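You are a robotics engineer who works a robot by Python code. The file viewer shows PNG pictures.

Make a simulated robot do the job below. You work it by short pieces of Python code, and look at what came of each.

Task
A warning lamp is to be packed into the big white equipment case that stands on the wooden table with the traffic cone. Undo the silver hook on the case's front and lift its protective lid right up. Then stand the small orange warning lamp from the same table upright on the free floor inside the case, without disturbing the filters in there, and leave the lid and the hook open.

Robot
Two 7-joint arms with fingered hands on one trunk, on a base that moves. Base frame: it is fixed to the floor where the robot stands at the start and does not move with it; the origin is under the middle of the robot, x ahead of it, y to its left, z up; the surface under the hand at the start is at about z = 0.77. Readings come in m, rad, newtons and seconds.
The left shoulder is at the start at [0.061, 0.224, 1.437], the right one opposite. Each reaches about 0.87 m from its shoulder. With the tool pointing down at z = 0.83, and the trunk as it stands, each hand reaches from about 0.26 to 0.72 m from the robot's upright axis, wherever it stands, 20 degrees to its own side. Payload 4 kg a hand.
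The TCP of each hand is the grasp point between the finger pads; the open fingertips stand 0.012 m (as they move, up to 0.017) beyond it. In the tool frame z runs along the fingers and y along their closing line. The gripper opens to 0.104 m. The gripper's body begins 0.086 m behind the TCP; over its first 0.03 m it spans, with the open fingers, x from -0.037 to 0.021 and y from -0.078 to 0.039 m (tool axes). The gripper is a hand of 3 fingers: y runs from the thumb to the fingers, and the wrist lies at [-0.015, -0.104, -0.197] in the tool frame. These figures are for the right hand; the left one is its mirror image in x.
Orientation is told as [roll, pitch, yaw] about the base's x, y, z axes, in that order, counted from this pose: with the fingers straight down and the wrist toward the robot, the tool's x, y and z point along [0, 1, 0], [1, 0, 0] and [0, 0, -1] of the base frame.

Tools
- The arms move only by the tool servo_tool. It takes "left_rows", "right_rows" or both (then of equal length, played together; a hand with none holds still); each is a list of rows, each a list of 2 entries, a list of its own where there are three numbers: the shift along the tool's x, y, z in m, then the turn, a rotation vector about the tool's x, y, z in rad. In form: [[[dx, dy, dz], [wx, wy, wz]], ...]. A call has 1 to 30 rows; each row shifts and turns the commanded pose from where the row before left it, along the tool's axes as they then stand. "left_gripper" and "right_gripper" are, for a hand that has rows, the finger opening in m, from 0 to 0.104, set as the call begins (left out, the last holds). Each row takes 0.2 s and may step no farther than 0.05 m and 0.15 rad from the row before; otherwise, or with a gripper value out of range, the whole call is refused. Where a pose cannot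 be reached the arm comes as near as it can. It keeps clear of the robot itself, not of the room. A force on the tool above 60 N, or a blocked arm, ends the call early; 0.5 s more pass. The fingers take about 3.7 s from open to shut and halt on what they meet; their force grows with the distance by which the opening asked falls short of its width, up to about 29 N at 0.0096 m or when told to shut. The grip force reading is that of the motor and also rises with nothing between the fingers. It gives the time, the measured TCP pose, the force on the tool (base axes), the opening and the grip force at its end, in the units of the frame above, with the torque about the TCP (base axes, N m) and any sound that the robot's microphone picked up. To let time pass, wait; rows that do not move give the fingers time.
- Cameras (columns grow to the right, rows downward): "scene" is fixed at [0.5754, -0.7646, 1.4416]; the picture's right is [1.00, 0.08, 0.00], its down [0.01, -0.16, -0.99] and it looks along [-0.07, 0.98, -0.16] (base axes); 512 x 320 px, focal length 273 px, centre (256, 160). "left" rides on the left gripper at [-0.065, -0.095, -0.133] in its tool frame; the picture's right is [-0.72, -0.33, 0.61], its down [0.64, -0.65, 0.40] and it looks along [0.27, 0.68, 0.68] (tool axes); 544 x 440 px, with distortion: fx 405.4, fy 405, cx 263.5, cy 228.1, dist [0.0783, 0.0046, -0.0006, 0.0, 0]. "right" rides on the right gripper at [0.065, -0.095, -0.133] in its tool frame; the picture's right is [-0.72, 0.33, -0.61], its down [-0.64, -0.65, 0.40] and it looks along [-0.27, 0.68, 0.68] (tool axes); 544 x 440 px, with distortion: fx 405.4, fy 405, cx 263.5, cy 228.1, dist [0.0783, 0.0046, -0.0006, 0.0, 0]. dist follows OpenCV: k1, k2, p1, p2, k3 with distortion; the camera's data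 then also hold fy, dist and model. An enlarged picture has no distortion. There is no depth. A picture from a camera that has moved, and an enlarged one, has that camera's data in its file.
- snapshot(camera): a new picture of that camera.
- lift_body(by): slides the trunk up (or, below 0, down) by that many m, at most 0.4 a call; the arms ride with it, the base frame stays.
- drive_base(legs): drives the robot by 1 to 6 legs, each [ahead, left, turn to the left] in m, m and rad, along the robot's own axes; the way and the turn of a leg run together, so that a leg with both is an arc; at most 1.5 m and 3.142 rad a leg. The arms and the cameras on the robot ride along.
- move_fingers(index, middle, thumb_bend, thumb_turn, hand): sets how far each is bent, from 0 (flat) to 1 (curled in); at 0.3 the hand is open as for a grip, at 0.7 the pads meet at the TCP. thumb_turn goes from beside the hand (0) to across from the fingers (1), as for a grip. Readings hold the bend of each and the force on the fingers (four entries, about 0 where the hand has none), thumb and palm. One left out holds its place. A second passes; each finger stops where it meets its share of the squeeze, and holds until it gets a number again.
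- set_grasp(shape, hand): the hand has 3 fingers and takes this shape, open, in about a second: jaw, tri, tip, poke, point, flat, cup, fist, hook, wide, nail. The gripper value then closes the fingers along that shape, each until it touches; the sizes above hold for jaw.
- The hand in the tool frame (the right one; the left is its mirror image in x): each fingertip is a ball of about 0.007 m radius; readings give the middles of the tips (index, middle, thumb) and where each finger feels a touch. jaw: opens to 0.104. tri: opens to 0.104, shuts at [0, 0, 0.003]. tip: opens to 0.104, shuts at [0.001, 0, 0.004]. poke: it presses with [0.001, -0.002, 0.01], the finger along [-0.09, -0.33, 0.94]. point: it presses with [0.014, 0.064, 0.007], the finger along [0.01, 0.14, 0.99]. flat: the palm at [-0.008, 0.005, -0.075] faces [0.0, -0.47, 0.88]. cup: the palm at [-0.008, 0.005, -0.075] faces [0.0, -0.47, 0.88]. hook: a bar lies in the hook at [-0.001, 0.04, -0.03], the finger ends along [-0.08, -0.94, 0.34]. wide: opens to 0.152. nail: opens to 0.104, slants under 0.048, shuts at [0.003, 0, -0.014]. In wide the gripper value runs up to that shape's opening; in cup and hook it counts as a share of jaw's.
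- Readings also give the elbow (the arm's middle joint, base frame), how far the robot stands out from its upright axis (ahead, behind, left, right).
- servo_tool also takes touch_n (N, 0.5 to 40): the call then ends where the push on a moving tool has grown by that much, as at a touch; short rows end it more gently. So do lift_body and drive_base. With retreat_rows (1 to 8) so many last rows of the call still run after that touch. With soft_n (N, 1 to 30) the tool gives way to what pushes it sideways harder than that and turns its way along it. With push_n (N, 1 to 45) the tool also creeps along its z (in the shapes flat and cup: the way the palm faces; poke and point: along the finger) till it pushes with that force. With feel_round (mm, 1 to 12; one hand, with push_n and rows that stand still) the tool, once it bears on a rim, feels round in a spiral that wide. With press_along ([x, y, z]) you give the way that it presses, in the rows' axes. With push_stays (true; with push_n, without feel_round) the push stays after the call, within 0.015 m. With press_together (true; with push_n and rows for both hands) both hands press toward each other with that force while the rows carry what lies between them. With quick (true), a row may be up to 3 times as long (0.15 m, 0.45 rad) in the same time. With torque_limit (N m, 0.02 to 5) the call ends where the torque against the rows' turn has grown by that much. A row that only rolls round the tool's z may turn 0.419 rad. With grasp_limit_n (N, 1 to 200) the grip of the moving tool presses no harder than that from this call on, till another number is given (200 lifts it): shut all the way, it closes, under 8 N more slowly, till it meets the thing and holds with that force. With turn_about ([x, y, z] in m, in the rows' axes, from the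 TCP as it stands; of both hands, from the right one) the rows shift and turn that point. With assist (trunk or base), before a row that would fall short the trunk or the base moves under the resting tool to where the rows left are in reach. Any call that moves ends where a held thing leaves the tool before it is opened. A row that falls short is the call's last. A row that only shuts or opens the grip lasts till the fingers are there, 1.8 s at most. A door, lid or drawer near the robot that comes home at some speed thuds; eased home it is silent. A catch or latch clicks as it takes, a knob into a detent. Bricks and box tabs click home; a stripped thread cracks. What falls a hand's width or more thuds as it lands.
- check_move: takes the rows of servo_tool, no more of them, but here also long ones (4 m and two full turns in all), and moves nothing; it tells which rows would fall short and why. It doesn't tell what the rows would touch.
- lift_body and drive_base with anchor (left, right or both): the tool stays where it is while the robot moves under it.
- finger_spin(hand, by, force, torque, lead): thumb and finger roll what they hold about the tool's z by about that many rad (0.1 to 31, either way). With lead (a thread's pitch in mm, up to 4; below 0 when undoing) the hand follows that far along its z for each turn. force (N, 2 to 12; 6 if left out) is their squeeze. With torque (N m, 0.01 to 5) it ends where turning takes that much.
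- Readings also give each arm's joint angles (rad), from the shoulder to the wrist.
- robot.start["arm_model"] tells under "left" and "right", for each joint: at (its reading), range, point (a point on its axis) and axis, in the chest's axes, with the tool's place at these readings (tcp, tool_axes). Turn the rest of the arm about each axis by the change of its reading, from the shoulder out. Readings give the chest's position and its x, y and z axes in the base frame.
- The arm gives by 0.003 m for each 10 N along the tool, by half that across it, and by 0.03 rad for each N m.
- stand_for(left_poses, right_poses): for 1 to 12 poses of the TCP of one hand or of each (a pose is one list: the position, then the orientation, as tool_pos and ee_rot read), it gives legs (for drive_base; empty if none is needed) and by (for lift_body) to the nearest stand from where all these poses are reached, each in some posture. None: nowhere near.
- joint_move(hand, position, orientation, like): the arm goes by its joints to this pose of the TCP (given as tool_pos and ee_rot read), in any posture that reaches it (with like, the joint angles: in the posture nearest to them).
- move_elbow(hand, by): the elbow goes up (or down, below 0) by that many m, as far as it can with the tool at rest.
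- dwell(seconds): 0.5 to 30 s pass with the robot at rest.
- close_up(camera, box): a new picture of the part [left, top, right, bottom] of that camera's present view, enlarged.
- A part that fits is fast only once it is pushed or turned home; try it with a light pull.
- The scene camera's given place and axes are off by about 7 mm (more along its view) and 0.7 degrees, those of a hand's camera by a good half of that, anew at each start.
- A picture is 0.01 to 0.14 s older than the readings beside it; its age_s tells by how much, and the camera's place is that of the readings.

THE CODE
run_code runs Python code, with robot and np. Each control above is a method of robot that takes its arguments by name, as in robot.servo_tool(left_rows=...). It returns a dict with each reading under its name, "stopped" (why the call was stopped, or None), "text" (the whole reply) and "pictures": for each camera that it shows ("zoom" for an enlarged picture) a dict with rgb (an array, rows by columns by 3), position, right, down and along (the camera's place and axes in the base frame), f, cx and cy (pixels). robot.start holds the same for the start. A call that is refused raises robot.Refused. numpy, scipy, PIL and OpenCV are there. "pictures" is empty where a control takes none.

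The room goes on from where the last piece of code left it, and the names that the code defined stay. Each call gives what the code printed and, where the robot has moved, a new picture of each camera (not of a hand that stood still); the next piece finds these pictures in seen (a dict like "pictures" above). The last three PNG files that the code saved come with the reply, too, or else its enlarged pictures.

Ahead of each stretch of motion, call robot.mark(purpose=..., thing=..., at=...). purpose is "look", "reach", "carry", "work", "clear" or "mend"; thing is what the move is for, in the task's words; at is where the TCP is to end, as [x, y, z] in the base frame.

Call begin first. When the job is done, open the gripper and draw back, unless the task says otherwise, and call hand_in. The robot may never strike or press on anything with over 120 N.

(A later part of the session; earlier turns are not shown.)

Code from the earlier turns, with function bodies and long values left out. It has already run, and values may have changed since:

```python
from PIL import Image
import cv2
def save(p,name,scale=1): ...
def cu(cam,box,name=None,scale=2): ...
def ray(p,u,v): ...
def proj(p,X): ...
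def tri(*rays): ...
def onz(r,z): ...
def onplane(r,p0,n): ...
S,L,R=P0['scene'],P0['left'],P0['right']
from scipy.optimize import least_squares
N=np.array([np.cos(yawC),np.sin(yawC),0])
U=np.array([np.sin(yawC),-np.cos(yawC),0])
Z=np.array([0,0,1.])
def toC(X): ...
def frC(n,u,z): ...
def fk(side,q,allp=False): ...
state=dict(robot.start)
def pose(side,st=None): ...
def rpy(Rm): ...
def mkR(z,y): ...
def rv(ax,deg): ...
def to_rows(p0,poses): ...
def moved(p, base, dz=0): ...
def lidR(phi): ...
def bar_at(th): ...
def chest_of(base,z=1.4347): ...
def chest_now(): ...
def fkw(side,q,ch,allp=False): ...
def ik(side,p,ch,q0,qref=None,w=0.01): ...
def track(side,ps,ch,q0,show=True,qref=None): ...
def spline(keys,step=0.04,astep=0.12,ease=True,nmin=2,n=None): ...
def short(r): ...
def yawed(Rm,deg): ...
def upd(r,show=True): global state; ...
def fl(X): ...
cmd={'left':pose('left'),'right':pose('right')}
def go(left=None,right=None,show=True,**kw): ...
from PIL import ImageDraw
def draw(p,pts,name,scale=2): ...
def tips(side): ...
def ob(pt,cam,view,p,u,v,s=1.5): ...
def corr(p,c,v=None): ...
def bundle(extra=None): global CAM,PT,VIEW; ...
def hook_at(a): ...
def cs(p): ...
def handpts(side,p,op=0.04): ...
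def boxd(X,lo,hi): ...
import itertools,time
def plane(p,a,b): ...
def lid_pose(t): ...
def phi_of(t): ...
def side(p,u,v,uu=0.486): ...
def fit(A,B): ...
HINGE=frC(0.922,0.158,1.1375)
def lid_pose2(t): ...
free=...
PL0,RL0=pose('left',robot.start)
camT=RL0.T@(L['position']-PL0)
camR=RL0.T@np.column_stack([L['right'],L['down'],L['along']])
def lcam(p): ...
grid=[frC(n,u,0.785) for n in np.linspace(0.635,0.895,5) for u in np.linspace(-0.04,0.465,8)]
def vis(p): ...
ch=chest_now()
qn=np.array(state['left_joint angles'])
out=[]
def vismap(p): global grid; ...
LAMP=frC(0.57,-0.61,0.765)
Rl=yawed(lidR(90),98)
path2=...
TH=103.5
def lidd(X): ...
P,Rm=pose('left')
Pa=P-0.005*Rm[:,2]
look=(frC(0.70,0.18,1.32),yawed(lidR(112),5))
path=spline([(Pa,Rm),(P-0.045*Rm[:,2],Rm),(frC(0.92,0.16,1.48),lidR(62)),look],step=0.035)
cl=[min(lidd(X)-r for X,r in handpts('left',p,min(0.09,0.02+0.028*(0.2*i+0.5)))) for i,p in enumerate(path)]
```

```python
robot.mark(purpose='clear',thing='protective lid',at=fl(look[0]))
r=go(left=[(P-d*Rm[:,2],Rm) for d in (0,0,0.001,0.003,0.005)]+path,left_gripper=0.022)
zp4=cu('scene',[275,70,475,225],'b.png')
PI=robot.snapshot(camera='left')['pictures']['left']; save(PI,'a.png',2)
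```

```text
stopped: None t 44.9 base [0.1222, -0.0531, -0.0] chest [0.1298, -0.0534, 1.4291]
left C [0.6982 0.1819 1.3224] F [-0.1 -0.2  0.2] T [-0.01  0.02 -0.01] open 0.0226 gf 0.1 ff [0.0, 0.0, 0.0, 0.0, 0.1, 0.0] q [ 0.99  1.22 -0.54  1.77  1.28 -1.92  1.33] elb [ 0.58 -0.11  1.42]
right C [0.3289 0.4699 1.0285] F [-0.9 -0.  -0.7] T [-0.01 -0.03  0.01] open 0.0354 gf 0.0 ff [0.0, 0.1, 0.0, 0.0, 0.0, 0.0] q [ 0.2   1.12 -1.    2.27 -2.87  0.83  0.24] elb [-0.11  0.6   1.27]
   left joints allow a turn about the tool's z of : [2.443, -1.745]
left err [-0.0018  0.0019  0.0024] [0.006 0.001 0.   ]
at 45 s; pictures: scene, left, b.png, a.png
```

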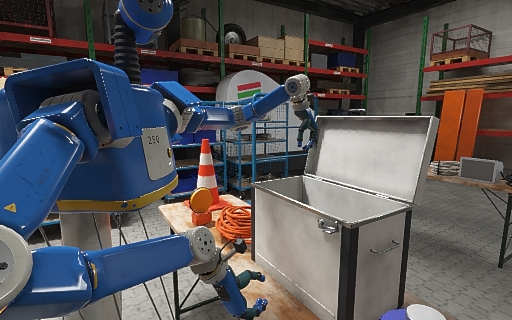

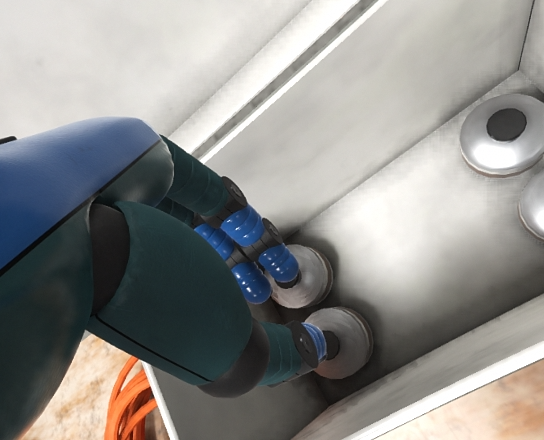

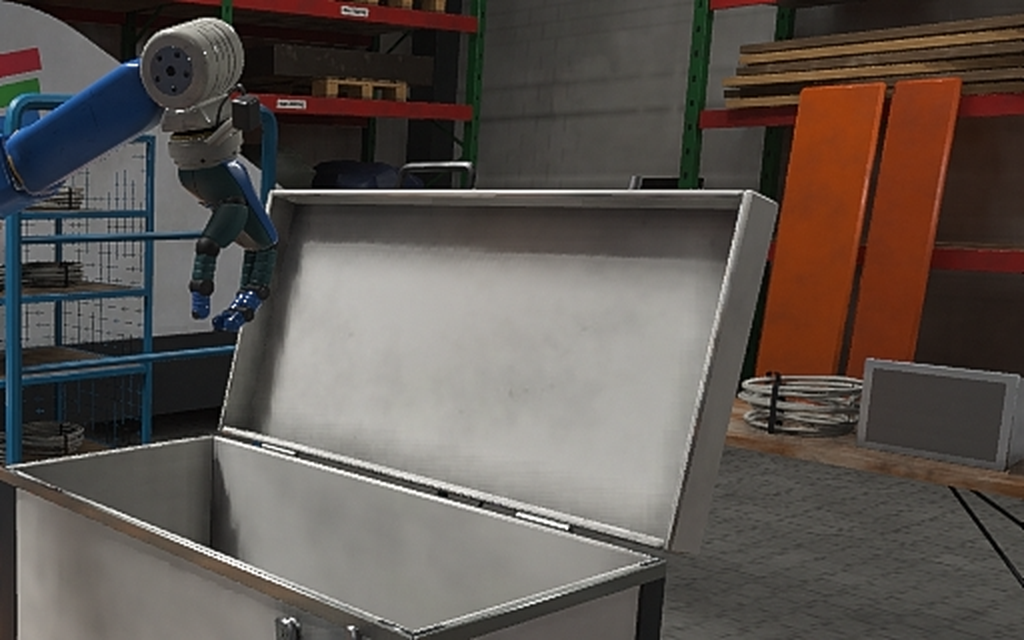

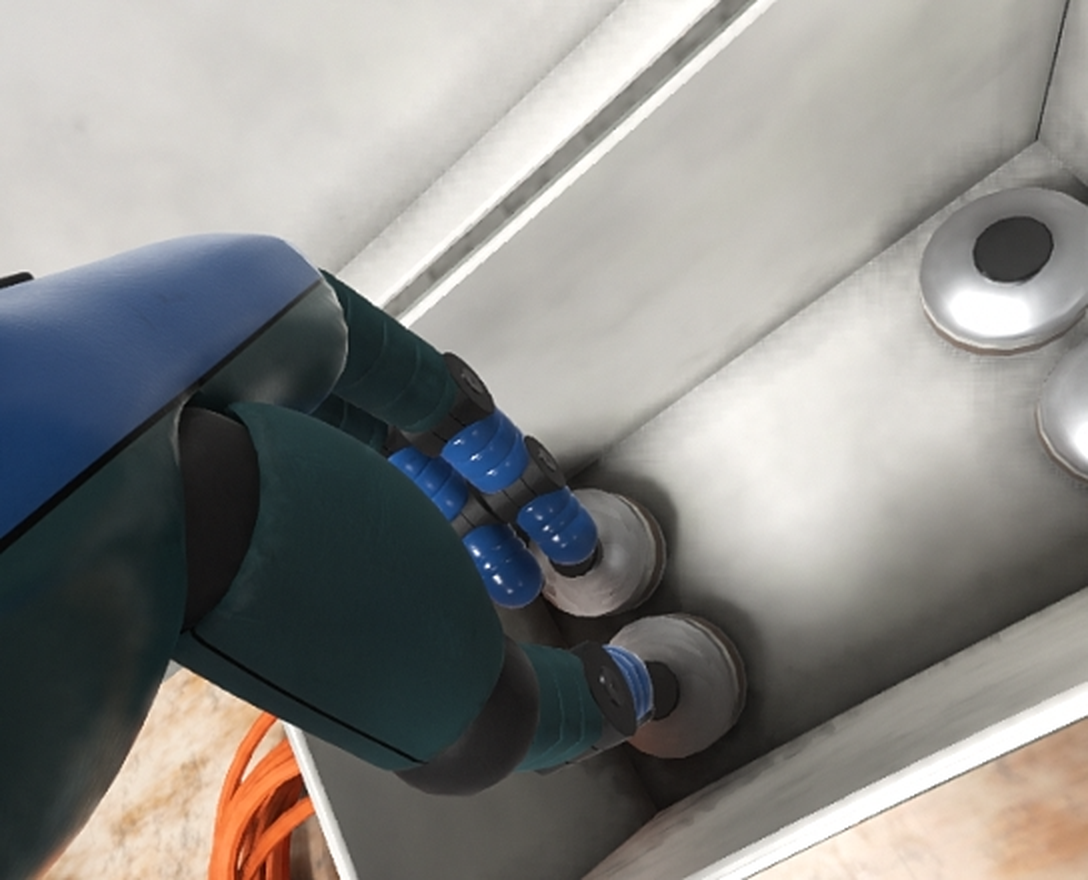

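```python
def cl_(p): return corr(p,CAM['left'])
c=cl_(PI); print(toC(c['position']))
for nm,uv in dict(BRfloor=(1037,140),backedge=(700,382),backedge2=(600,455)).items(): print(nm,toC(onplane(ray(c,uv[0]/2,uv[1]/2),0.910*N,N)))
for nm,uv in dict(FLfloor=(657,812),frontedge=(1085,587)).items(): print(nm,toC(onplane(ray(c,uv[0]/2,uv[1]/2),0.621*N,N)))
for nm,uv in dict(BRfloor=(1037,140),FLfloor=(657,812),frontedge=(1085,587),backedge=(700,382)).items(): print(nm,toC(onz(ray(c,uv[0]/2,uv[1]/2),0.772)))
for nm,uv in dict(rimfront=(700,875),rimfront2=(1085,657),rimback=(410,328),rimback2=(770,5),rimleft=(330,800)).items(): print(nm,toC(onz(ray(c,uv[0]/2,uv[1]/2),1.138)))
def ortho(p,z,n0,n1,u0,u1,name,res=0.0007):
    ns=np.arange(n1,n0,-res); us=np.arange(u0,u1,res); UU,NN=np.meshgrid(us,ns)
    X=NN[...,None]*N+UU[...,None]*U+z*Z; uv=proj(p,X.reshape(-1,3))
    im=cv2.remap(p['rgb'].astype(np.uint8),uv[0].reshape(UU.shape).astype(np.float32),uv[1].reshape(UU.shape).astype(np.float32),cv2.INTER_LINEAR)
    im=Image.fromarray(im); d=ImageDraw.Draw(im)
    for u in np.arange(np.ceil(u0*10)/10,u1,0.1): d.line([(u-u0)/res,0,(u-u0)/res,im.height],fill=(0,200,0)); d.text(((u-u0)/res+2,2),'%.1f'%u,fill=(255,0,0))
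    for n in np.arange(np.ceil(n0*10)/10,n1,0.1): d.line([0,(n1-n)/res,im.width,(n1-n)/res],fill=(0,200,0)); d.text((2,(n1-n)/res+2),'%.1f'%n,fill=(255,0,0))
    im.save(name)
ortho(c,0.775,0.58,0.95,-0.1,0.52,'a.png')
ch=chest_now(); qn=np.array(state['left_joint angles'])
for yw in (0,30,60,90,-30):
  for u in (0.21,):
    print('yaw',yw)
    ps=[(frC(0.765,u,z),yawed(lidR(90),yw)) for z in (1.36,1.2,1.05,0.94)]
    track('left',ps,ch,qn); print(short(robot.check_move(left_rows=to_rows(pose('left'),ps))))
```

```text
[0.667  0.2456 1.4821]
BRfloor [0.91   0.4837 0.7671]
backedge [0.91   0.1783 0.7698]
backedge2 [0.91   0.0634 0.7688]
FLfloor [ 0.621  -0.0466  0.8008]
frontedge [0.621  0.3083 0.7971]
BRfloor [0.9083 0.482  0.772 ]
FLfloor [ 0.6191 -0.0589  0.772 ]
frontedge [0.6193 0.3106 0.772 ]
backedge [0.9093 0.1785 0.772 ]
rimfront [0.6171 0.1015 1.138 ]
rimfront2 [0.6253 0.263  1.138 ]
rimback [0.9042 0.1058 1.138 ]
rimback2 [0.9061 0.3276 1.138 ]
rimleft [ 0.7207 -0.0557  1.138 ]
yaw 0
[ 1.1   1.2  -0.65  1.76  0.96 -1.77  1.21] 0.0 elb [ 0.58 -0.09  1.44] wr [0.66 0.19 1.56]
[ 0.83  1.15 -0.76  1.81  0.75 -1.52  1.36] 0.0 elb [ 0.57 -0.11  1.37] wr [0.66 0.19 1.4 ]
[ 0.67  1.   -0.89  1.64  0.52 -1.29  1.45] 0.0 elb [ 0.55 -0.1   1.31] wr [0.66 0.19 1.25]
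[ 0.61  0.84 -0.97  1.37  0.36 -1.08  1.5 ] 0.0 elb [ 0.53 -0.07  1.26] wr [0.66 0.19 1.14]
every row is in reach
yaw 30
[ 1.37  1.16 -1.01  1.63  1.04 -1.96  1.73] 0.0 elb [ 0.59 -0.05  1.49] wr [0.67 0.25 1.56]
[ 1.13  1.11 -1.11  1.67  0.89 -1.74  1.9 ] 0.0 elb [ 0.59 -0.06  1.42] wr [0.67 0.25 1.4 ]
[ 0.96  0.95 -1.22  1.5   0.71 -1.52  2.  ] 0.0 elb [ 0.58 -0.04  1.35] wr [0.67 0.25 1.25]
[ 0.86  0.77 -1.3   1.21  0.6  -1.32  2.03] 0.0 elb [ 0.56 -0.01  1.29] wr [0.67 0.25 1.14]
every row is in reach
yaw 60
[ 1.76  1.07 -1.58  1.38  1.42 -1.96  2.21] 0.0 elb [ 0.57 -0.    1.56] wr [0.7  0.29 1.56]
[ 1.52  1.   -1.64  1.43  1.33 -1.73  2.39] 0.0 elb [0.59 0.   1.49] wr [0.7  0.29 1.4 ]
[ 1.3   0.82 -1.71  1.23  1.23 -1.52  2.45] 0.0 elb [0.59 0.04 1.41] wr [0.7  0.29 1.25]
[ 1.13  0.6  -1.74  0.88  1.18 -1.35  2.41] 0.0 elb [0.56 0.08 1.33] wr [0.7  0.29 1.14]
every row is in reach
yaw 90
[ 1.94  0.88 -2.01  1.05  1.87 -1.96  2.52] 0.001 elb [0.56 0.06 1.59] wr [0.75 0.31 1.56]
[ 1.7   0.81 -2.03  1.1   1.84 -1.71  2.66] 0.0 elb [0.58 0.07 1.52] wr [0.75 0.31 1.4 ]
[ 1.43  0.62 -2.05  0.85  1.8  -1.53  2.65] 0.0 elb [0.57 0.1  1.41] wr [0.75 0.31 1.25]
[ 1.14  0.28 -2.03  0.2   1.78 -1.46  2.41] 0.022 elb [0.51 0.15 1.29] wr [0.74 0.31 1.14]
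left hand would fall short: row 4 (row 4: the arm is stretched; short by 0.011 m and 0.0 rad; the last pose is in reach with the trunk moved by -0.15 m; with assist the robot looks for a place from which the rows are in reach)
yaw -30
[ 0.96  1.28 -0.5   1.76  1.16 -1.48  0.69] 0.0 elb [ 0.57 -0.13  1.43] wr [0.68 0.14 1.56]
[ 0.67  1.21 -0.59  1.8   0.93 -1.21  0.78] 0.0 elb [ 0.55 -0.15  1.37] wr [0.68 0.14 1.4 ]
[ 0.52  1.04 -0.7   1.63  0.68 -0.96  0.81] 0.0 elb [ 0.53 -0.13  1.3 ] wr [0.68 0.14 1.25]
[ 0.47  0.86 -0.77  1.36  0.54 -0.75  0.8 ] 0.0 elb [ 0.51 -0.11  1.25] wr [0.68 0.14 1.14]
every row is in reach
at 45 s; pictures: scene, a.png
```

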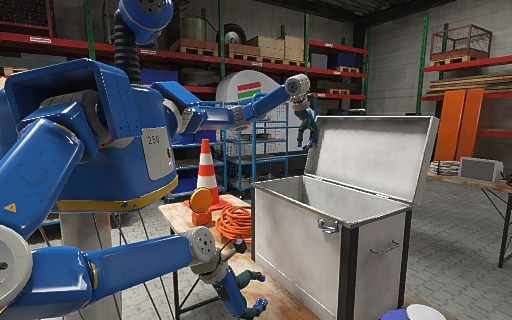

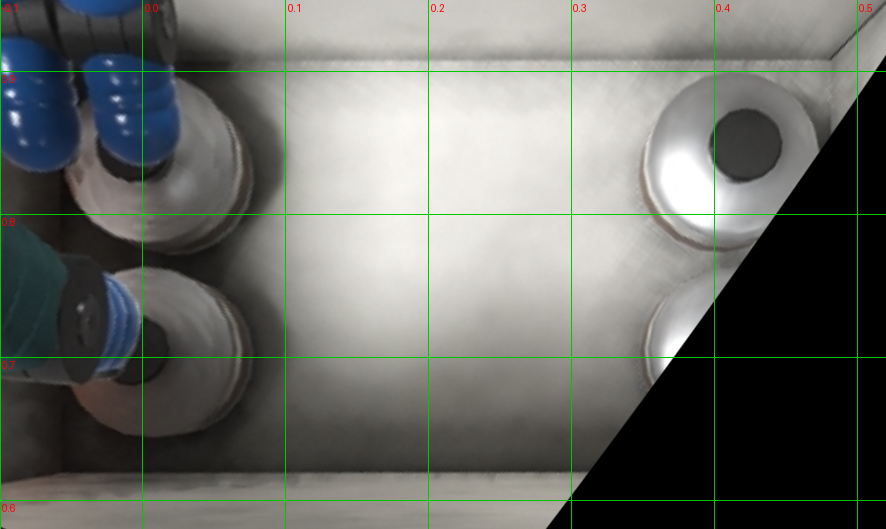

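```python
WALLS=[([0.609,-0.065,0.76],[0.622,0.49,1.14]),([0.905,-0.065,0.76],[0.925,0.49,1.14]),([0.609,-0.065,0.76],[0.925,-0.053,1.14]),([0.609,0.478,0.76],[0.925,0.49,1.14])]
def cased(X): return min(min(boxd(X,a,b) for a,b in WALLS),lidd(X))
def armclear(q,ch,op=0.06):
    P,Rm,pts=fkw('left',q,ch,True)
    h=min(cased(X)-r for X,r in handpts('left',(P,Rm),op))
    f=min(cased(pts[4]+(pts[5]-pts[4])*s)-0.042 for s in np.linspace(0,1,12))
    e=cased(pts[3])-0.065
    return round(h,3),round(f,3),round(e,3)
def lampR(yw,tilt): 
    Rm=yawed(lidR(90),yw); return Rm@rv([0,1,0],-tilt)
print(toC(lampR(90,20)[:,2]))
ch=chest_now(); qn=np.array(state['left_joint angles']); pnow=pose('left')
for tilt in (10,20):
    V=(frC(0.51,-0.49,1.12),lampR(95,tilt))
    qs=track('left',spline([pnow,(frC(0.63,-0.2,1.26),yawed(lidR(92),55)),V],n=10,ease=False)+[(frC(0.57,-0.61,z),lampR(98,tilt)) for z in (1.0,0.945)],ch,qn,False)
    print('tilt',tilt,'grasp q',np.round(qs[-1],2))
    for yw in (-45,-20,0,30,60):
      for n,u in ((0.79,0.21),):
        carry=spline([(frC(0.57,-0.61,0.945),lampR(98,tilt)),(frC(0.58,-0.55,1.15),lampR(90,tilt)),(frC(0.70,-0.2,1.37),lampR((98+yw)/2,tilt)),(frC(n,u,1.33),lampR(yw,tilt))],n=14,ease=False)+[(frC(n,u,z),lampR(yw,tilt)) for z in (1.25,1.15,1.05,0.952)]
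        q2=track('left',carry,ch,qs[-1],False)[-1]; pts=fkw('left',q2,ch,True)[2]
        print(yw,n,u,np.round(q2,2),'elb',np.round(toC(pts[3]),2),'wr',np.round(toC(pts[5]),2),armclear(q2,ch))
```

```text
[ 0.342  -0.     -0.9397]
tilt 10 grasp q [ 0.32  1.37 -2.52  0.85  1.47  0.1   2.95]
-45 0.79 0.21 [ 0.89  1.03 -1.49  1.12  1.88 -0.26 -0.09] elb [ 0.57 -0.08  1.34] wr [0.75 0.1  1.14] (np.float64(0.05), np.float64(0.061), np.float64(0.139))
-20 0.79 0.21 [ 0.91  1.05 -1.54  1.3   0.64 -0.43  1.52] elb [ 0.57 -0.08  1.35] wr [0.71 0.13 1.14] (np.float64(0.027), np.float64(0.036), np.float64(0.147))
0 0.79 0.21 [ 0.91  1.   -1.51  1.35  0.53 -0.74  1.9 ] elb [ 0.57 -0.07  1.34] wr [0.69 0.16 1.14] (np.float64(0.009), np.float64(0.017), np.float64(0.138))
30 0.79 0.21 [ 1.    0.87 -1.57  1.28  0.67 -1.1   2.29] elb [ 0.57 -0.02  1.34] wr [0.67 0.22 1.14] (np.float64(0.006), np.float64(0.009), np.float64(0.133))
60 0.79 0.21 [ 1.05  0.68 -1.55  1.    0.9  -1.35  2.53] elb [0.57 0.04 1.32] wr [0.7  0.28 1.14] (np.float64(0.032), np.float64(0.023), np.float64(0.121))
tilt 20 grasp q [ 0.19  1.34 -2.38  0.77  1.94  0.14  2.55]
-45 0.79 0.21 [ 0.78  0.98 -1.3   0.96  2.35 -0.43 -0.58] elb [ 0.56 -0.08  1.31] wr [0.77 0.08 1.13] (np.float64(0.051), np.float64(0.046), np.float64(0.116))
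-20 0.79 0.21 [ 0.83  1.07 -1.46  1.25  0.77 -0.23  1.42] elb [ 0.56 -0.09  1.34] wr [0.72 0.1  1.13] (np.float64(0.038), np.float64(0.036), np.float64(0.139))
0 0.79 0.21 [ 0.88  1.05 -1.54  1.37  0.38 -0.56  2.14] elb [ 0.57 -0.08  1.34] wr [0.69 0.13 1.13] (np.float64(0.009), np.float64(0.013), np.float64(0.142))
30 0.79 0.21 [ 1.01  0.93 -1.67  1.37  0.52 -0.98  2.57] elb [ 0.58 -0.03  1.35] wr [0.66 0.19 1.13] (np.float64(-0.011), np.float64(-0.008), np.float64(0.143))
60 0.79 0.21 [ 1.01  0.75 -1.57  1.16  0.75 -1.32  2.77] elb [0.57 0.02 1.32] wr [0.67 0.26 1.13] (np.float64(0.003), np.float64(-0.003), np.float64(0.12))
at 45 s; pictures: none, as the robot has not moved
```

```python
tilt=15
V=(frC(0.51,-0.49,1.12),lampR(96,6))
cmd['left']=pose('left')
path=spline([cmd['left'],(frC(0.63,-0.2,1.27),yawed(lidR(93),55)),V],step=0.04)
rest=[(frC(0.56,-0.61,1.02),lampR(98,tilt)),(frC(0.57,-0.61,0.945),lampR(98,tilt)),(frC(0.58,-0.55,1.15),lampR(90,tilt)),(frC(0.70,-0.2,1.37),lampR(35,tilt)),(frC(0.79,0.21,1.33),lampR(-30,tilt)),(frC(0.79,0.21,0.95),lampR(-30,tilt))]
s=short(robot.check_move(left_rows=to_rows(cmd['left'],path+rest))); print(len(path),s)
qs=track('left',path,chest_now(),state['left_joint angles'],False)
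print(np.array([armclear(q,chest_now(),0.1) for q in qs]).min(0), np.round(qs[-1],2))
c=lcam(V); print([proj(c,frC(0.57,-0.61,z)) for z in (0.765,0.9,0.975)])
if 'every row' in s:
    robot.mark(purpose='reach',thing='orange warning lamp',at=fl(frC(0.57,-0.61,0.945)))
    r=go(left=path,left_gripper=0.095)
    PV=robot.snapshot(camera='left')['pictures']['left']; save(PV,'a.png',2)
```

```text
24 left hand would fall short: row 30 (row 30: joint 1, 2 at its end (1 is at the shoulder); short by 0.251 m and 0.0 rad; another posture of the arm reaches the last pose; with assist the robot looks for a place from which the rows are in reach)
[0.142 0.281 0.227] [ 0.59  2.26 -2.07  1.8   1.07 -0.47  2.57]
[array([445.1763, 298.2617]), array([411.8126, 248.4118]), array([385.7302, 208.9655])]
at 45 s; pictures: scene
```

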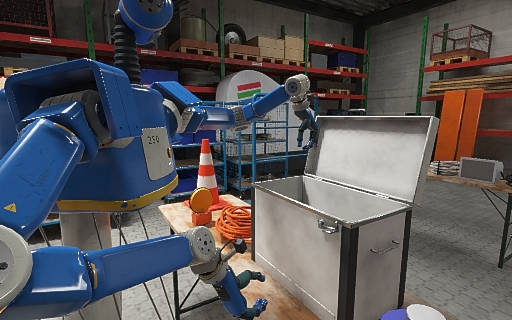

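```python
ch=chest_now(); qn=np.array(state['left_joint angles'])
rest=[(frC(0.56,-0.61,1.02),lampR(98,tilt)),(frC(0.57,-0.61,0.945),lampR(98,tilt)),(frC(0.59,-0.56,1.12),lampR(90,tilt)),(frC(0.70,-0.35,1.30),lampR(50,tilt)),(frC(0.77,-0.12,1.36),lampR(10,tilt)),(frC(0.79,0.21,1.30),lampR(-30,tilt)),(frC(0.79,0.21,0.95),lampR(-30,tilt))]
for mid in [(frC(0.70,-0.2,1.24),yawed(lidR(80),40)),(frC(0.70,-0.2,1.23),yawed(lidR(72),40)),(frC(0.68,-0.18,1.22),yawed(lidR(85),30)),(frC(0.72,-0.15,1.24),yawed(lidR(75),25))]:
    path=spline([cmd['left'],mid,V],n=20)
    print(short(robot.check_move(left_rows=to_rows(cmd['left'],path+rest))))
    qs=track('left',path,ch,qn,False)
    print(np.array([armclear(q,ch,0.1) for q in qs]).min(0), np.round(qs[-1],2),'elbow z',[round(fkw('left',q,ch,True)[2][3][2],2) for q in qs[::2]], 'min q6',min(q[5] for q in qs))
```

```text
left hand would fall short: row 27 (row 27: joint 1, 2 at its end (1 is at the shoulder); short by 0.252 m and 0.0 rad; another posture of the arm reaches the last pose; with assist the robot looks for a place from which the rows are in reach)
[0.109 0.235 0.228] [ 0.27  2.22 -1.85  1.81  1.05 -0.38  2.69] elbow z [np.float64(1.42), np.float64(1.44), np.float64(1.5), np.float64(1.6), np.float64(1.63), np.float64(1.64), np.float64(1.64), np.float64(1.63), np.float64(1.62), np.float64(1.6)] min q6 -1.9030897757760228
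left hand would fall short: row 27 (row 27: joint 1, 2 at its end (1 is at the shoulder); short by 0.253 m and 0.0 rad; another posture of the arm reaches the last pose; with assist the robot looks for a place from which the rows are in reach)
[0.092 0.206 0.228] [ 0.14  2.21 -1.76  1.81  1.04 -0.35  2.74] elbow z [np.float64(1.42), np.float64(1.44), np.float64(1.5), np.float64(1.59), np.float64(1.62), np.float64(1.63), np.float64(1.63), np.float64(1.63), np.float64(1.62), np.float64(1.6)] min q6 -1.9024922021776038
left hand would fall short: row 27 (row 27: joint 1, 2 at its end (1 is at the shoulder); short by 0.252 m and 0.0 rad; another posture of the arm reaches the last pose; with assist the robot looks for a place from which the rows are in reach)
[0.092 0.234 0.227] [ 0.34  2.23 -1.91  1.81  1.06 -0.4   2.66] elbow z [np.float64(1.42), np.float64(1.44), np.float64(1.52), np.float64(1.61), np.float64(1.64), np.float64(1.64), np.float64(1.64), np.float64(1.63), np.float64(1.62), np.float64(1.6)] min q6 -1.8995747143010828
left hand would fall short: row 27 (row 27: joint 1, 2 at its end (1 is at the shoulder); short by 0.253 m and 0.0 rad; another posture of the arm reaches the last pose; with assist the robot looks for a place from which the rows are in reach)
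[0.092 0.214 0.228] [ 0.22  2.22 -1.82  1.81  1.05 -0.36  2.71] elbow z [np.float64(1.42), np.float64(1.44), np.float64(1.52), np.float64(1.6), np.float64(1.63), np.float64(1.63), np.float64(1.63), np.float64(1.63), np.float64(1.62), np.float64(1.6)] min q6 -1.897504727299981
at 45 s; pictures: scene
```

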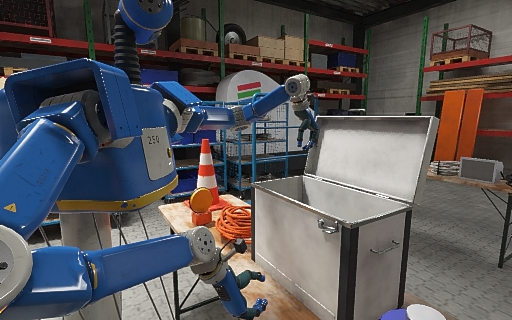

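```python
for q0 in ([-0.3,0.9,0.8,1.7,0.5,-1.5,1.3],[0.1,1.0,0.3,1.7,0.6,-1.5,1.5],[0.5,0.9,0.6,1.7,0.2,-1.6,1.2]):
    qV,e=ik('left',V,ch,q0); print('qV',np.round(qV,2),round(e,4),np.round(toC(fkw('left',qV,ch,True)[2][3]),2))
    for s in np.linspace(0,1,9):
        q=qn+(qV-qn)*s; P,Rm,pts=fkw('left',q,ch,True)
        print('  ',round(s,2),np.round(toC(P),2),'z',np.round(toC(Rm[:,2]),2),[float(a) for a in armclear(q,ch,0.03)])
    ps=spline([V]+rest[:2],n=6,ease=False)+spline(rest[1:6],n=24,ease=False)+spline(rest[5:],n=6,ease=False)
    qs=track('left',ps,ch,qV,False)
    for q in qs[2::3]: 
        pts=fkw('left',q,ch,True)[2]; print(np.round(q,2),np.round(toC(pts[3]),2),np.round(toC(pts[5]),2))
    print(armclear(qs[-1],ch))
```

```text
qV [-0.77  0.57  1.1   1.8   0.35 -1.61  1.38] 0.0001 [ 0.19 -0.28  1.25]
   0.0 [0.7  0.18 1.33] z [-0.37  0.03 -0.93] [0.188, 0.282, 0.225]
   0.12 [0.71 0.18 1.29] z [-0.38  0.15 -0.91] [0.158, 0.23, 0.178]
   0.25 [0.73 0.15 1.24] z [-0.36  0.28 -0.89] [0.13, 0.178, 0.142]
   0.38 [0.74 0.1  1.2 ] z [-0.31  0.39 -0.87] [0.11, 0.135, 0.133]
   0.5 [0.75 0.02 1.15] z [-0.22  0.46 -0.86] [0.029, 0.121, 0.158]
   0.62 [ 0.73 -0.08  1.11] z [-0.1   0.47 -0.88] [-0.013, 0.129, 0.21]
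   0.75 [ 0.69 -0.21  1.08] z [ 0.01  0.4  -0.92] [0.11, 0.167, 0.277]
   0.88 [ 0.62 -0.35  1.08] z [ 0.09  0.23 -0.97] [0.219, 0.241, 0.35]
   1.0 [ 0.51 -0.49  1.12] z [ 0.1  -0.01 -0.99] [0.325, 0.341, 0.425]
[-0.62  0.69  1.1   1.25  0.32 -1.17  1.31] [ 0.25 -0.29  1.25] [ 0.5  -0.48  1.24]
[-0.4   0.77  1.    0.72  0.23 -0.79  1.3 ] [ 0.32 -0.27  1.23] [ 0.52 -0.5   1.13]
[-0.61  0.72  1.1   1.28  0.36 -1.18  1.27] [ 0.25 -0.29  1.25] [ 0.52 -0.47  1.26]
[-0.7   0.78  1.18  1.58  0.52 -1.41  1.19] [ 0.25 -0.31  1.28] [ 0.53 -0.42  1.37]
[-0.7   0.9   1.21  1.76  0.71 -1.53  1.07] [ 0.27 -0.32  1.31] [ 0.56 -0.36  1.45]
[-0.61  1.08  1.16  1.82  0.92 -1.57  0.94] [ 0.33 -0.32  1.34] [ 0.6  -0.28  1.51]
[-0.47  1.26  1.    1.82  1.12 -1.52  0.84] [ 0.39 -0.31  1.37] [ 0.64 -0.21  1.54]
[-0.27  1.46  0.68  1.8   1.3  -1.36  0.8 ] [ 0.44 -0.29  1.41] [ 0.67 -0.12  1.54]
[ 0.28  1.49  0.05  1.78  1.35 -1.24  0.76] [ 0.5  -0.24  1.42] [ 0.7  -0.01  1.52]
[ 0.69  1.18 -0.29  1.64  1.22 -1.28  0.6 ] [ 0.56 -0.14  1.37] [0.73 0.1  1.49]
[ 0.46  1.04 -0.39  1.57  1.04 -0.97  0.54] [ 0.53 -0.15  1.3 ] [0.73 0.1  1.31]
[ 0.41  0.79 -0.52  1.18  0.99 -0.64  0.32] [ 0.5  -0.1   1.23] [0.73 0.1  1.14]
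(np.float64(0.047), np.float64(-0.008), np.float64(0.081))
qV [-0.84  0.61  1.05  1.8   0.42 -1.58  1.46] 0.0001 [ 0.18 -0.3   1.27]
   0.0 [0.7  0.18 1.33] z [-0.37  0.03 -0.93] [0.188, 0.282, 0.225]
   0.12 [0.71 0.17 1.28] z [-0.39  0.15 -0.91] [0.152, 0.227, 0.178]
   0.25 [0.72 0.15 1.23] z [-0.38  0.28 -0.88] [0.12, 0.174, 0.144]
   0.38 [0.73 0.09 1.19] z [-0.33  0.39 -0.86] [0.097, 0.134, 0.139]
   0.5 [0.74 0.02 1.14] z [-0.25  0.46 -0.85] [0.022, 0.121, 0.169]
   0.62 [ 0.72 -0.09  1.1 ] z [-0.13  0.47 -0.87] [-0.008, 0.127, 0.224]
   0.75 [ 0.68 -0.22  1.07] z [-0.01  0.4  -0.92] [0.113, 0.165, 0.293]
   0.88 [ 0.61 -0.36  1.07] z [ 0.08  0.23 -0.97] [0.218, 0.24, 0.368]
   1.0 [ 0.51 -0.49  1.12] z [ 0.1  -0.01 -0.99] [0.325, 0.341, 0.442]
[-0.68  0.72  1.03  1.25  0.38 -1.15  1.38] [ 0.24 -0.3   1.26] [ 0.5  -0.48  1.24]
[-0.43  0.79  0.92  0.71  0.29 -0.78  1.35] [ 0.31 -0.28  1.24] [ 0.52 -0.5   1.13]
[-0.67  0.75  1.04  1.28  0.42 -1.15  1.33] [ 0.25 -0.3   1.27] [ 0.52 -0.47  1.26]
[-0.77  0.81  1.14  1.58  0.58 -1.37  1.25] [ 0.24 -0.32  1.3 ] [ 0.53 -0.42  1.37]
[-0.78  0.93  1.19  1.76  0.77 -1.48  1.12] [ 0.27 -0.33  1.33] [ 0.56 -0.36  1.45]
[-0.7   1.11  1.17  1.82  0.97 -1.51  0.98] [ 0.32 -0.33  1.36] [ 0.6  -0.28  1.51]
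[-0.57  1.3   1.03  1.81  1.17 -1.46  0.87] [ 0.38 -0.32  1.39] [ 0.64 -0.21  1.54]
[-0.41  1.53  0.73  1.79  1.37 -1.27  0.82] [ 0.43 -0.29  1.44] [ 0.67 -0.12  1.54]
[-0.53  2.05  0.43  1.72  1.8  -0.71  0.74] [ 0.46 -0.22  1.57] [ 0.7  -0.01  1.52]
[-1.02  2.43  0.75  1.5   2.21 -0.49  0.4 ] [ 0.51 -0.11  1.59] [0.73 0.1  1.49]
[-1.1   2.52  0.47  1.69  1.6  -0.03  1.05] [ 0.53 -0.09  1.58] [0.69 0.07 1.36]
[-1.1   2.52  0.31  1.86  2.67  0.19 -0.05] [ 0.53 -0.09  1.58] [0.65 0.03 1.31]
(np.float64(0.038), np.float64(0.127), np.float64(0.381))
qV [-0.45  0.44  1.32  1.81  0.06 -1.68  1.04] 0.0001 [ 0.24 -0.23  1.18]
   0.0 [0.7  0.18 1.33] z [-0.37  0.03 -0.93] [0.188, 0.282, 0.225]
   0.12 [0.72 0.19 1.31] z [-0.32  0.16 -0.93] [0.182, 0.24, 0.179]
   0.25 [0.74 0.17 1.29] z [-0.27  0.29 -0.92] [0.158, 0.196, 0.139]
   0.38 [0.77 0.12 1.27] z [-0.19  0.41 -0.89] [0.126, 0.152, 0.115]
   0.5 [0.79 0.03 1.23] z [-0.08  0.47 -0.88] [0.085, 0.122, 0.119]
   0.62 [ 0.79 -0.08  1.18] z [ 0.04  0.46 -0.89] [0.034, 0.126, 0.153]
   0.75 [ 0.74 -0.21  1.14] z [ 0.13  0.37 -0.92] [0.112, 0.163, 0.208]
   0.88 [ 0.65 -0.36  1.11] z [ 0.17  0.2  -0.97] [0.232, 0.23, 0.274]
   1.0 [ 0.51 -0.49  1.12] z [ 0.1  -0.01 -0.99] [0.325, 0.321, 0.344]
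[-0.39  0.6   1.36  1.25  0.08 -1.23  1.05] [ 0.28 -0.25  1.2 ] [ 0.5  -0.48  1.24]
[-0.27  0.71  1.31  0.72  0.   -0.81  1.11] [ 0.33 -0.25  1.22] [ 0.52 -0.5   1.13]
[-0.37  0.63  1.35  1.29  0.13 -1.24  1.  ] [ 0.29 -0.25  1.21] [ 0.52 -0.47  1.26]
[-0.4   0.69  1.35  1.59  0.26 -1.52  0.91] [ 0.3  -0.27  1.22] [ 0.53 -0.42  1.37]
[-0.36  0.8   1.3   1.76  0.45 -1.7   0.8 ] [ 0.33 -0.28  1.24] [ 0.56 -0.36  1.45]
[-0.24  0.95  1.18  1.83  0.66 -1.8   0.71] [ 0.38 -0.27  1.27] [ 0.6  -0.28  1.51]
[-0.06  1.07  0.97  1.83  0.85 -1.81  0.65] [ 0.43 -0.26  1.3 ] [ 0.64 -0.21  1.54]
[ 0.17  1.11  0.66  1.82  0.98 -1.75  0.62] [ 0.48 -0.22  1.31] [ 0.67 -0.12  1.54]
[ 0.41  1.04  0.32  1.79  0.99 -1.67  0.58] [ 0.52 -0.17  1.31] [ 0.7  -0.01  1.52]
[ 0.65  0.87  0.04  1.64  0.95 -1.56  0.45] [ 0.55 -0.09  1.3 ] [0.73 0.1  1.49]
[ 0.39  0.73 -0.03  1.56  0.82 -1.23  0.33] [ 0.5  -0.1   1.22] [0.73 0.1  1.31]
[ 0.34  0.56 -0.12  1.18  0.8  -0.83  0.09] [ 0.46 -0.07  1.19] [0.73 0.1  1.14]
(np.float64(0.047), np.float64(-0.035), np.float64(0.087))
at 45 s; pictures: none, as the robot has not moved
```

```python
t0=time.time()
for mid in [(frC(n,u,z),yawed(lidR(ph),yw)) for n,u,z,ph,yw in [(0.64,-0.25,1.30,90,55),(0.66,-0.25,1.36,80,55),(0.72,-0.25,1.36,75,55),(0.72,-0.15,1.38,75,40),(0.60,-0.2,1.32,90,55),(0.76,-0.2,1.33,80,45),(0.66,-0.32,1.34,75,65),(0.70,-0.3,1.40,60,60)]]:
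    path=spline([cmd['left'],mid,V],n=23)
    print(np.round(toC(mid[0]),2),short(robot.check_move(left_rows=to_rows(cmd['left'],path+rest)))[:100])
    qs=track('left',path,ch,qn,False)
    print(np.round(qs[-1],2),'elbow z',[float(round(fkw('left',q,ch,True)[2][3][2],2)) for q in qs[::2]], 'min q6',round(min(q[5] for q in qs),2))
print(time.time()-t0)
```

```text
[ 0.64 -0.25  1.3 ] left hand would fall short: row 14, 15, 16, 17, 18, 19, 20, 21, 22, 23, 25, 26, 27, 28, 30 (row 14: 
[ 0.53  2.25 -2.04  1.8   1.06 -0.45  2.59] elbow z [1.43, 1.44, 1.49, 1.6, 1.64, 1.65, 1.58, 1.61, 1.65, 1.64, 1.61, 1.6] min q6 -1.91
[ 0.66 -0.25  1.36] left hand would fall short: row 14, 15, 16, 17, 18, 19, 20, 21, 22, 23, 24, 25, 27, 28, 29, 30 (row 
[ 0.4   2.23 -1.94  1.8   1.06 -0.41  2.64] elbow z [1.43, 1.45, 1.5, 1.6, 1.64, 1.64, 1.55, 1.59, 1.65, 1.65, 1.62, 1.6] min q6 -1.92
[ 0.72 -0.25  1.36] left hand would fall short: row 25, 26, 27, 28 (row 25: joint 3, 7 at its end (1 is at the shoulder)
[ 0.6   2.26 -2.08  1.8   1.07 -0.47  2.56] elbow z [1.43, 1.45, 1.49, 1.58, 1.62, 1.64, 1.65, 1.65, 1.64, 1.63, 1.61, 1.59] min q6 -1.92
[ 0.72 -0.15  1.38] left hand would fall short: row 16, 25, 26, 27, 28, 29 (row 16: joint 2 at its end (1 is at the shou
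[ 0.65  2.27 -2.11  1.8   1.07 -0.49  2.54] elbow z [1.43, 1.45, 1.5, 1.59, 1.63, 1.65, 1.63, 1.6, 1.64, 1.63, 1.61, 1.59] min q6 -1.91
[ 0.6  -0.2   1.32] left hand would fall short: row 12, 13, 14, 15, 16, 17, 18, 19, 20, 21, 22, 23, 24, 25, 26, 27, 28 (
[-1.03  0.73  0.94  1.79  0.57 -1.47  1.65] elbow z [1.43, 1.44, 1.5, 1.46, 1.46, 1.44, 1.42, 1.4, 1.38, 1.36, 1.34, 1.33] min q6 -1.96
[ 0.76 -0.2   1.33] every row is in reach
[ 0.41  2.24 -1.95  1.8   1.06 -0.42  2.63] elbow z [1.43, 1.44, 1.48, 1.56, 1.61, 1.63, 1.64, 1.64, 1.64, 1.63, 1.61, 1.6] min q6 -1.91
[ 0.66 -0.32  1.34] left hand would fall short: row 25, 26, 27, 28 (row 25: joint 3, 7 at its end (1 is at the shoulder)
[ 0.69  2.28 -2.13  1.8   1.07 -0.5   2.52] elbow z [1.43, 1.45, 1.51, 1.6, 1.63, 1.65, 1.63, 1.6, 1.64, 1.63, 1.61, 1.59] min q6 -1.92
[ 0.7 -0.3  1.4] left hand would fall short: row 25, 26, 27, 28 (row 25: joint 3, 7 at its end (1 is at the shoulder)
[ 0.78  2.3  -2.19  1.79  1.06 -0.53  2.49] elbow z [1.43, 1.45, 1.51, 1.59, 1.63, 1.64, 1.65, 1.6, 1.64, 1.63, 1.6, 1.59] min q6 -1.93
6.951283693313599
at 45 s; pictures: scene
```

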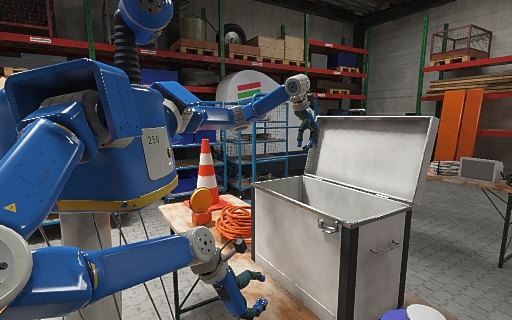

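```python
V=(frC(0.53,-0.49,1.24),lampR(96,10))
qV,e=ik('left',V,ch,[-0.1,0.8,0.7,1.7,0.4,-1.6,1.2]); print('qV',np.round(qV,2),round(e,4),np.round(toC(fkw('left',qV,ch,True)[2][3]),2))
mn=1
for s in np.linspace(0,1,13):
    q=qn+(qV-qn)*s; P,Rm,pts=fkw('left',q,ch,True); a=[float(a) for a in armclear(q,ch,0.03)]; mn=min(mn,min(a))
    print('  ',round(s,2),np.round(toC(P),2),'z',np.round(toC(Rm[:,2]),2),a)
c=lcam(V); print([proj(c,frC(0.57,-0.61,z)) for z in (0.765,0.9,0.975)])
if mn>0.06:
    robot.mark(purpose='reach',thing='orange warning lamp',at=fl(frC(0.57,-0.61,0.945)))
    r=upd(robot.joint_move(hand='left',position=fl(V[0]),orientation=fl(rpy(V[1])),like=fl(qV)))
    cmd['left']=pose('left')
    PV=robot.snapshot(camera='left')['pictures']['left']; save(PV,'a.png',2)
```

```text
qV [-0.61  0.68  1.38  1.86  0.3  -1.88  1.16] 0.0001 [ 0.24 -0.29  1.25]
   0.0 [0.7  0.18 1.33] z [-0.37  0.03 -0.93] [0.188, 0.282, 0.225]
   0.08 [0.71 0.18 1.31] z [-0.35  0.1  -0.93] [0.182, 0.256, 0.198]
   0.17 [0.72 0.16 1.3 ] z [-0.33  0.18 -0.92] [0.176, 0.229, 0.173]
   0.25 [0.73 0.14 1.29] z [-0.3   0.26 -0.92] [0.166, 0.203, 0.154]
   0.33 [0.75 0.1  1.27] z [-0.26  0.33 -0.91] [0.149, 0.18, 0.143]
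   0.42 [0.76 0.05 1.26] z [-0.21  0.39 -0.9 ] [0.119, 0.164, 0.143]
   0.5 [ 0.77 -0.01  1.24] z [-0.14  0.42 -0.9 ] [0.079, 0.159, 0.155]
   0.58 [ 0.76 -0.08  1.22] z [-0.06  0.43 -0.9 ] [0.066, 0.169, 0.178]
   0.67 [ 0.75 -0.16  1.21] z [ 0.01  0.4  -0.91] [0.094, 0.192, 0.21]
   0.75 [ 0.72 -0.24  1.2 ] z [ 0.08  0.35 -0.93] [0.155, 0.226, 0.247]
   0.83 [ 0.67 -0.33  1.2 ] z [ 0.14  0.25 -0.96] [0.233, 0.269, 0.289]
   0.92 [ 0.61 -0.41  1.21] z [ 0.17  0.13 -0.98] [0.315, 0.32, 0.333]
   1.0 [ 0.53 -0.49  1.24] z [ 0.17 -0.02 -0.98] [0.39, 0.377, 0.378]
[array([431.567 , 348.6915]), array([408.9074, 313.8526]), array([392.2448, 288.0954])]
stopped: None t 49.2 base [0.1222, -0.0531, -0.0] chest [0.1272, -0.0524, 1.4305]
left C [ 0.5297 -0.4897  1.2398] F [-0.4 -0.5  0.4] T [ 0.01 -0.    0.01] open 0.0226 gf 0.0 ff [0.1, 0.0, 0.0, 0.0, 0.0, 0.1] q [-0.67  0.69  1.36  1.88  0.36 -1.87  1.22] elb [ 0.23 -0.3   1.26]
right C [0.3298 0.4688 1.0282] F [-0.7 -0.2  0.3] T [ 0.01  0.01 -0.02] open 0.0354 gf 0.0 ff [0.0, 0.0, 0.1, 0.0, 0.0, 0.0] q [ 0.2   1.12 -1.    2.27 -2.86  0.83  0.24] elb [-0.11  0.6   1.28]
at 49 s; pictures: scene, left, a.png
```

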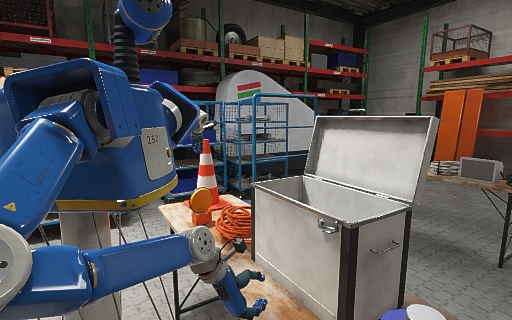

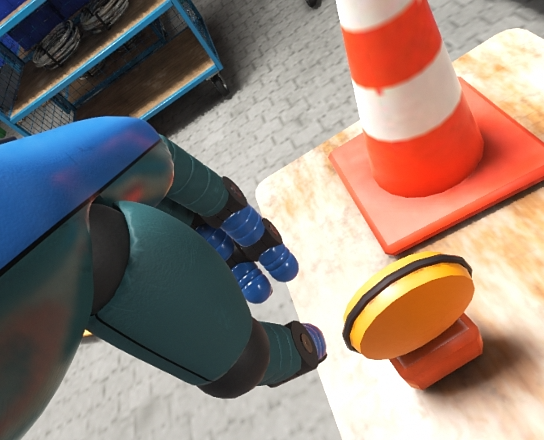

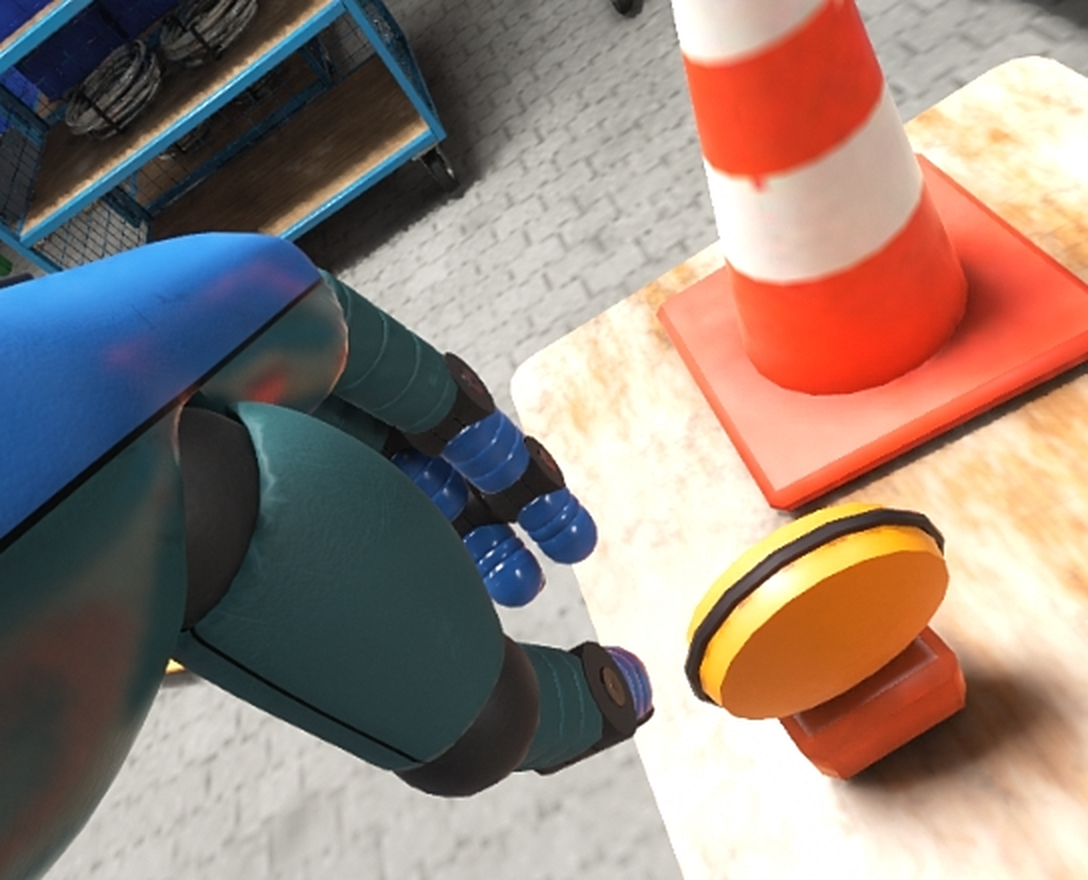

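```python
zs=cu('left',[325,245,505,395],'a.png')
zr=cu('scene',[180,183,225,231],'b.png')
```

```text
at 49 s; pictures: a.png, b.png
```

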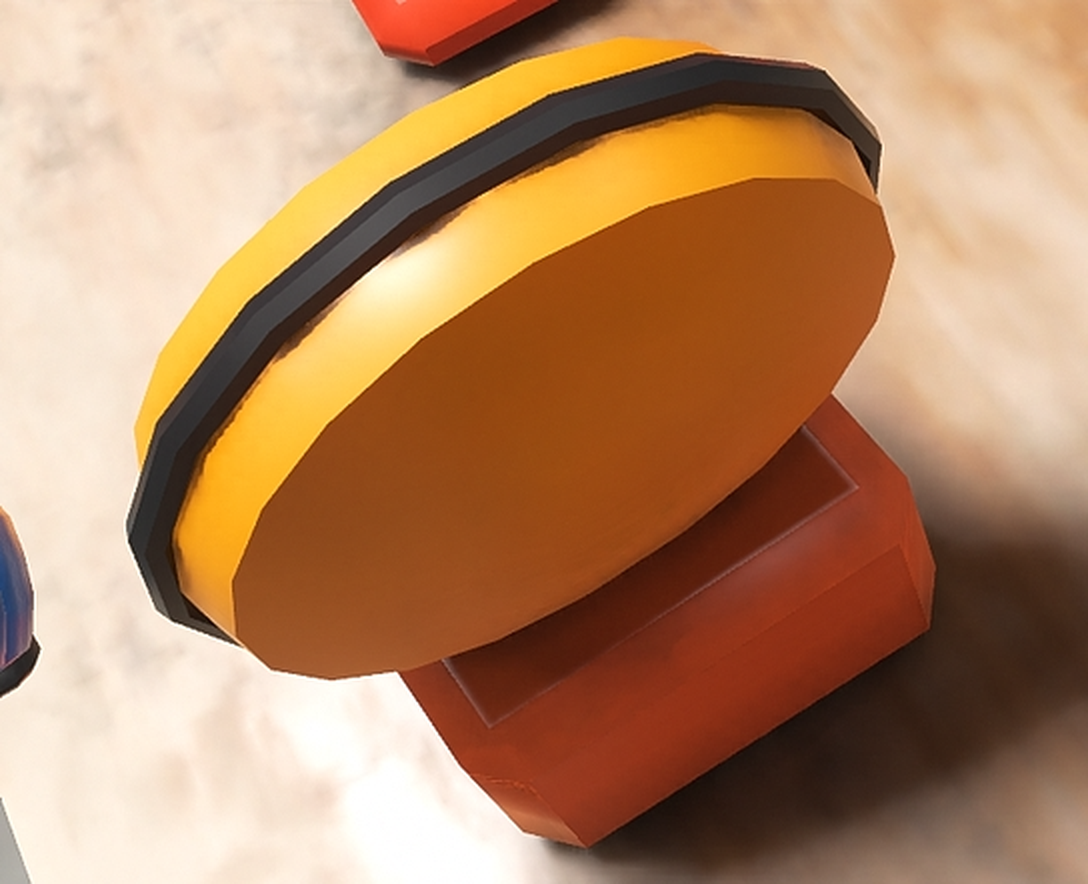

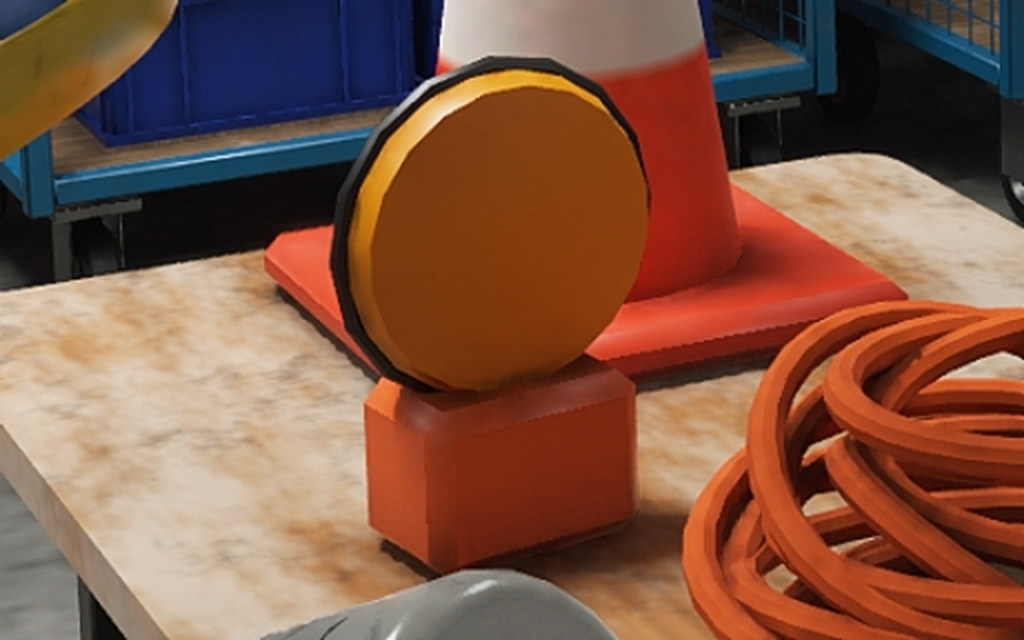

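```python
front_l=[(232,585),(268,505),(332,423),(420,340),(535,263),(655,205),(757,177),(835,180),(880,205),(895,255),(878,320),(833,393),(765,465),(680,533),(590,592),(500,638),(410,668),(332,679),(272,669),(237,638)]
back_l=[(134,432),(160,355),(218,272),(305,188),(412,112),(520,58),(622,37),(695,41)]
front_s=[(371,258),(380,207),(407,160),(445,117),(490,93),(537,85),(580,93),(616,122),(640,165),(648,215),(638,270),(612,320),(578,358),(490,392),(410,362),(380,315)]
cL=cl_(zs); cS=cs(zr)
def fdisc(x):
    C=frC(*x[:3]); nrm=rv(Z,x[3])@U; rad,th=x[4],x[5]; res=[]
    for pts,cam,sg,w in((front_l,cL,1,1),(back_l,cL,-1,1),(front_s,cS,1,0.6)):
        for u,v in pts:
            c0=C+sg*th/2*nrm; res.append(w*(np.linalg.norm(onplane(ray(cam,u/2,v/2),c0,nrm)-c0)-rad))
    return res
s=least_squares(fdisc,[0.57,-0.61,0.91,8,0.07,0.045],x_scale=[.01,.01,.01,3,.01,.01]); print(s.x,np.std(s.fun)); DISC=s.x
print('base corner',[toC(tri(ray(cL,a/2,b/2),ray(cS,c_/2,d/2))[0]) for a,b,c_,d in((588,847,457,570),(930,628,630,518))])
a=toC(onz(ray(cL,490/2,725/2),0.84)); b=toC(onz(ray(cL,857/2,488/2),0.84)); print(a,b,np.degrees(np.arctan2(-(b-a)[1],(b-a)[0])))
```

```text
[ 0.5673 -0.6082  0.9171  8.1236  0.0722  0.0367] 0.0004197231497884791
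base corner [array([ 0.5274, -0.5621,  0.7745]), array([ 0.6171, -0.5745,  0.776 ])]
[ 0.5259 -0.5744  0.84  ] [ 0.616  -0.5868  0.84  ] 7.8333623287459515
at 49 s; pictures: none, as the robot has not moved
```

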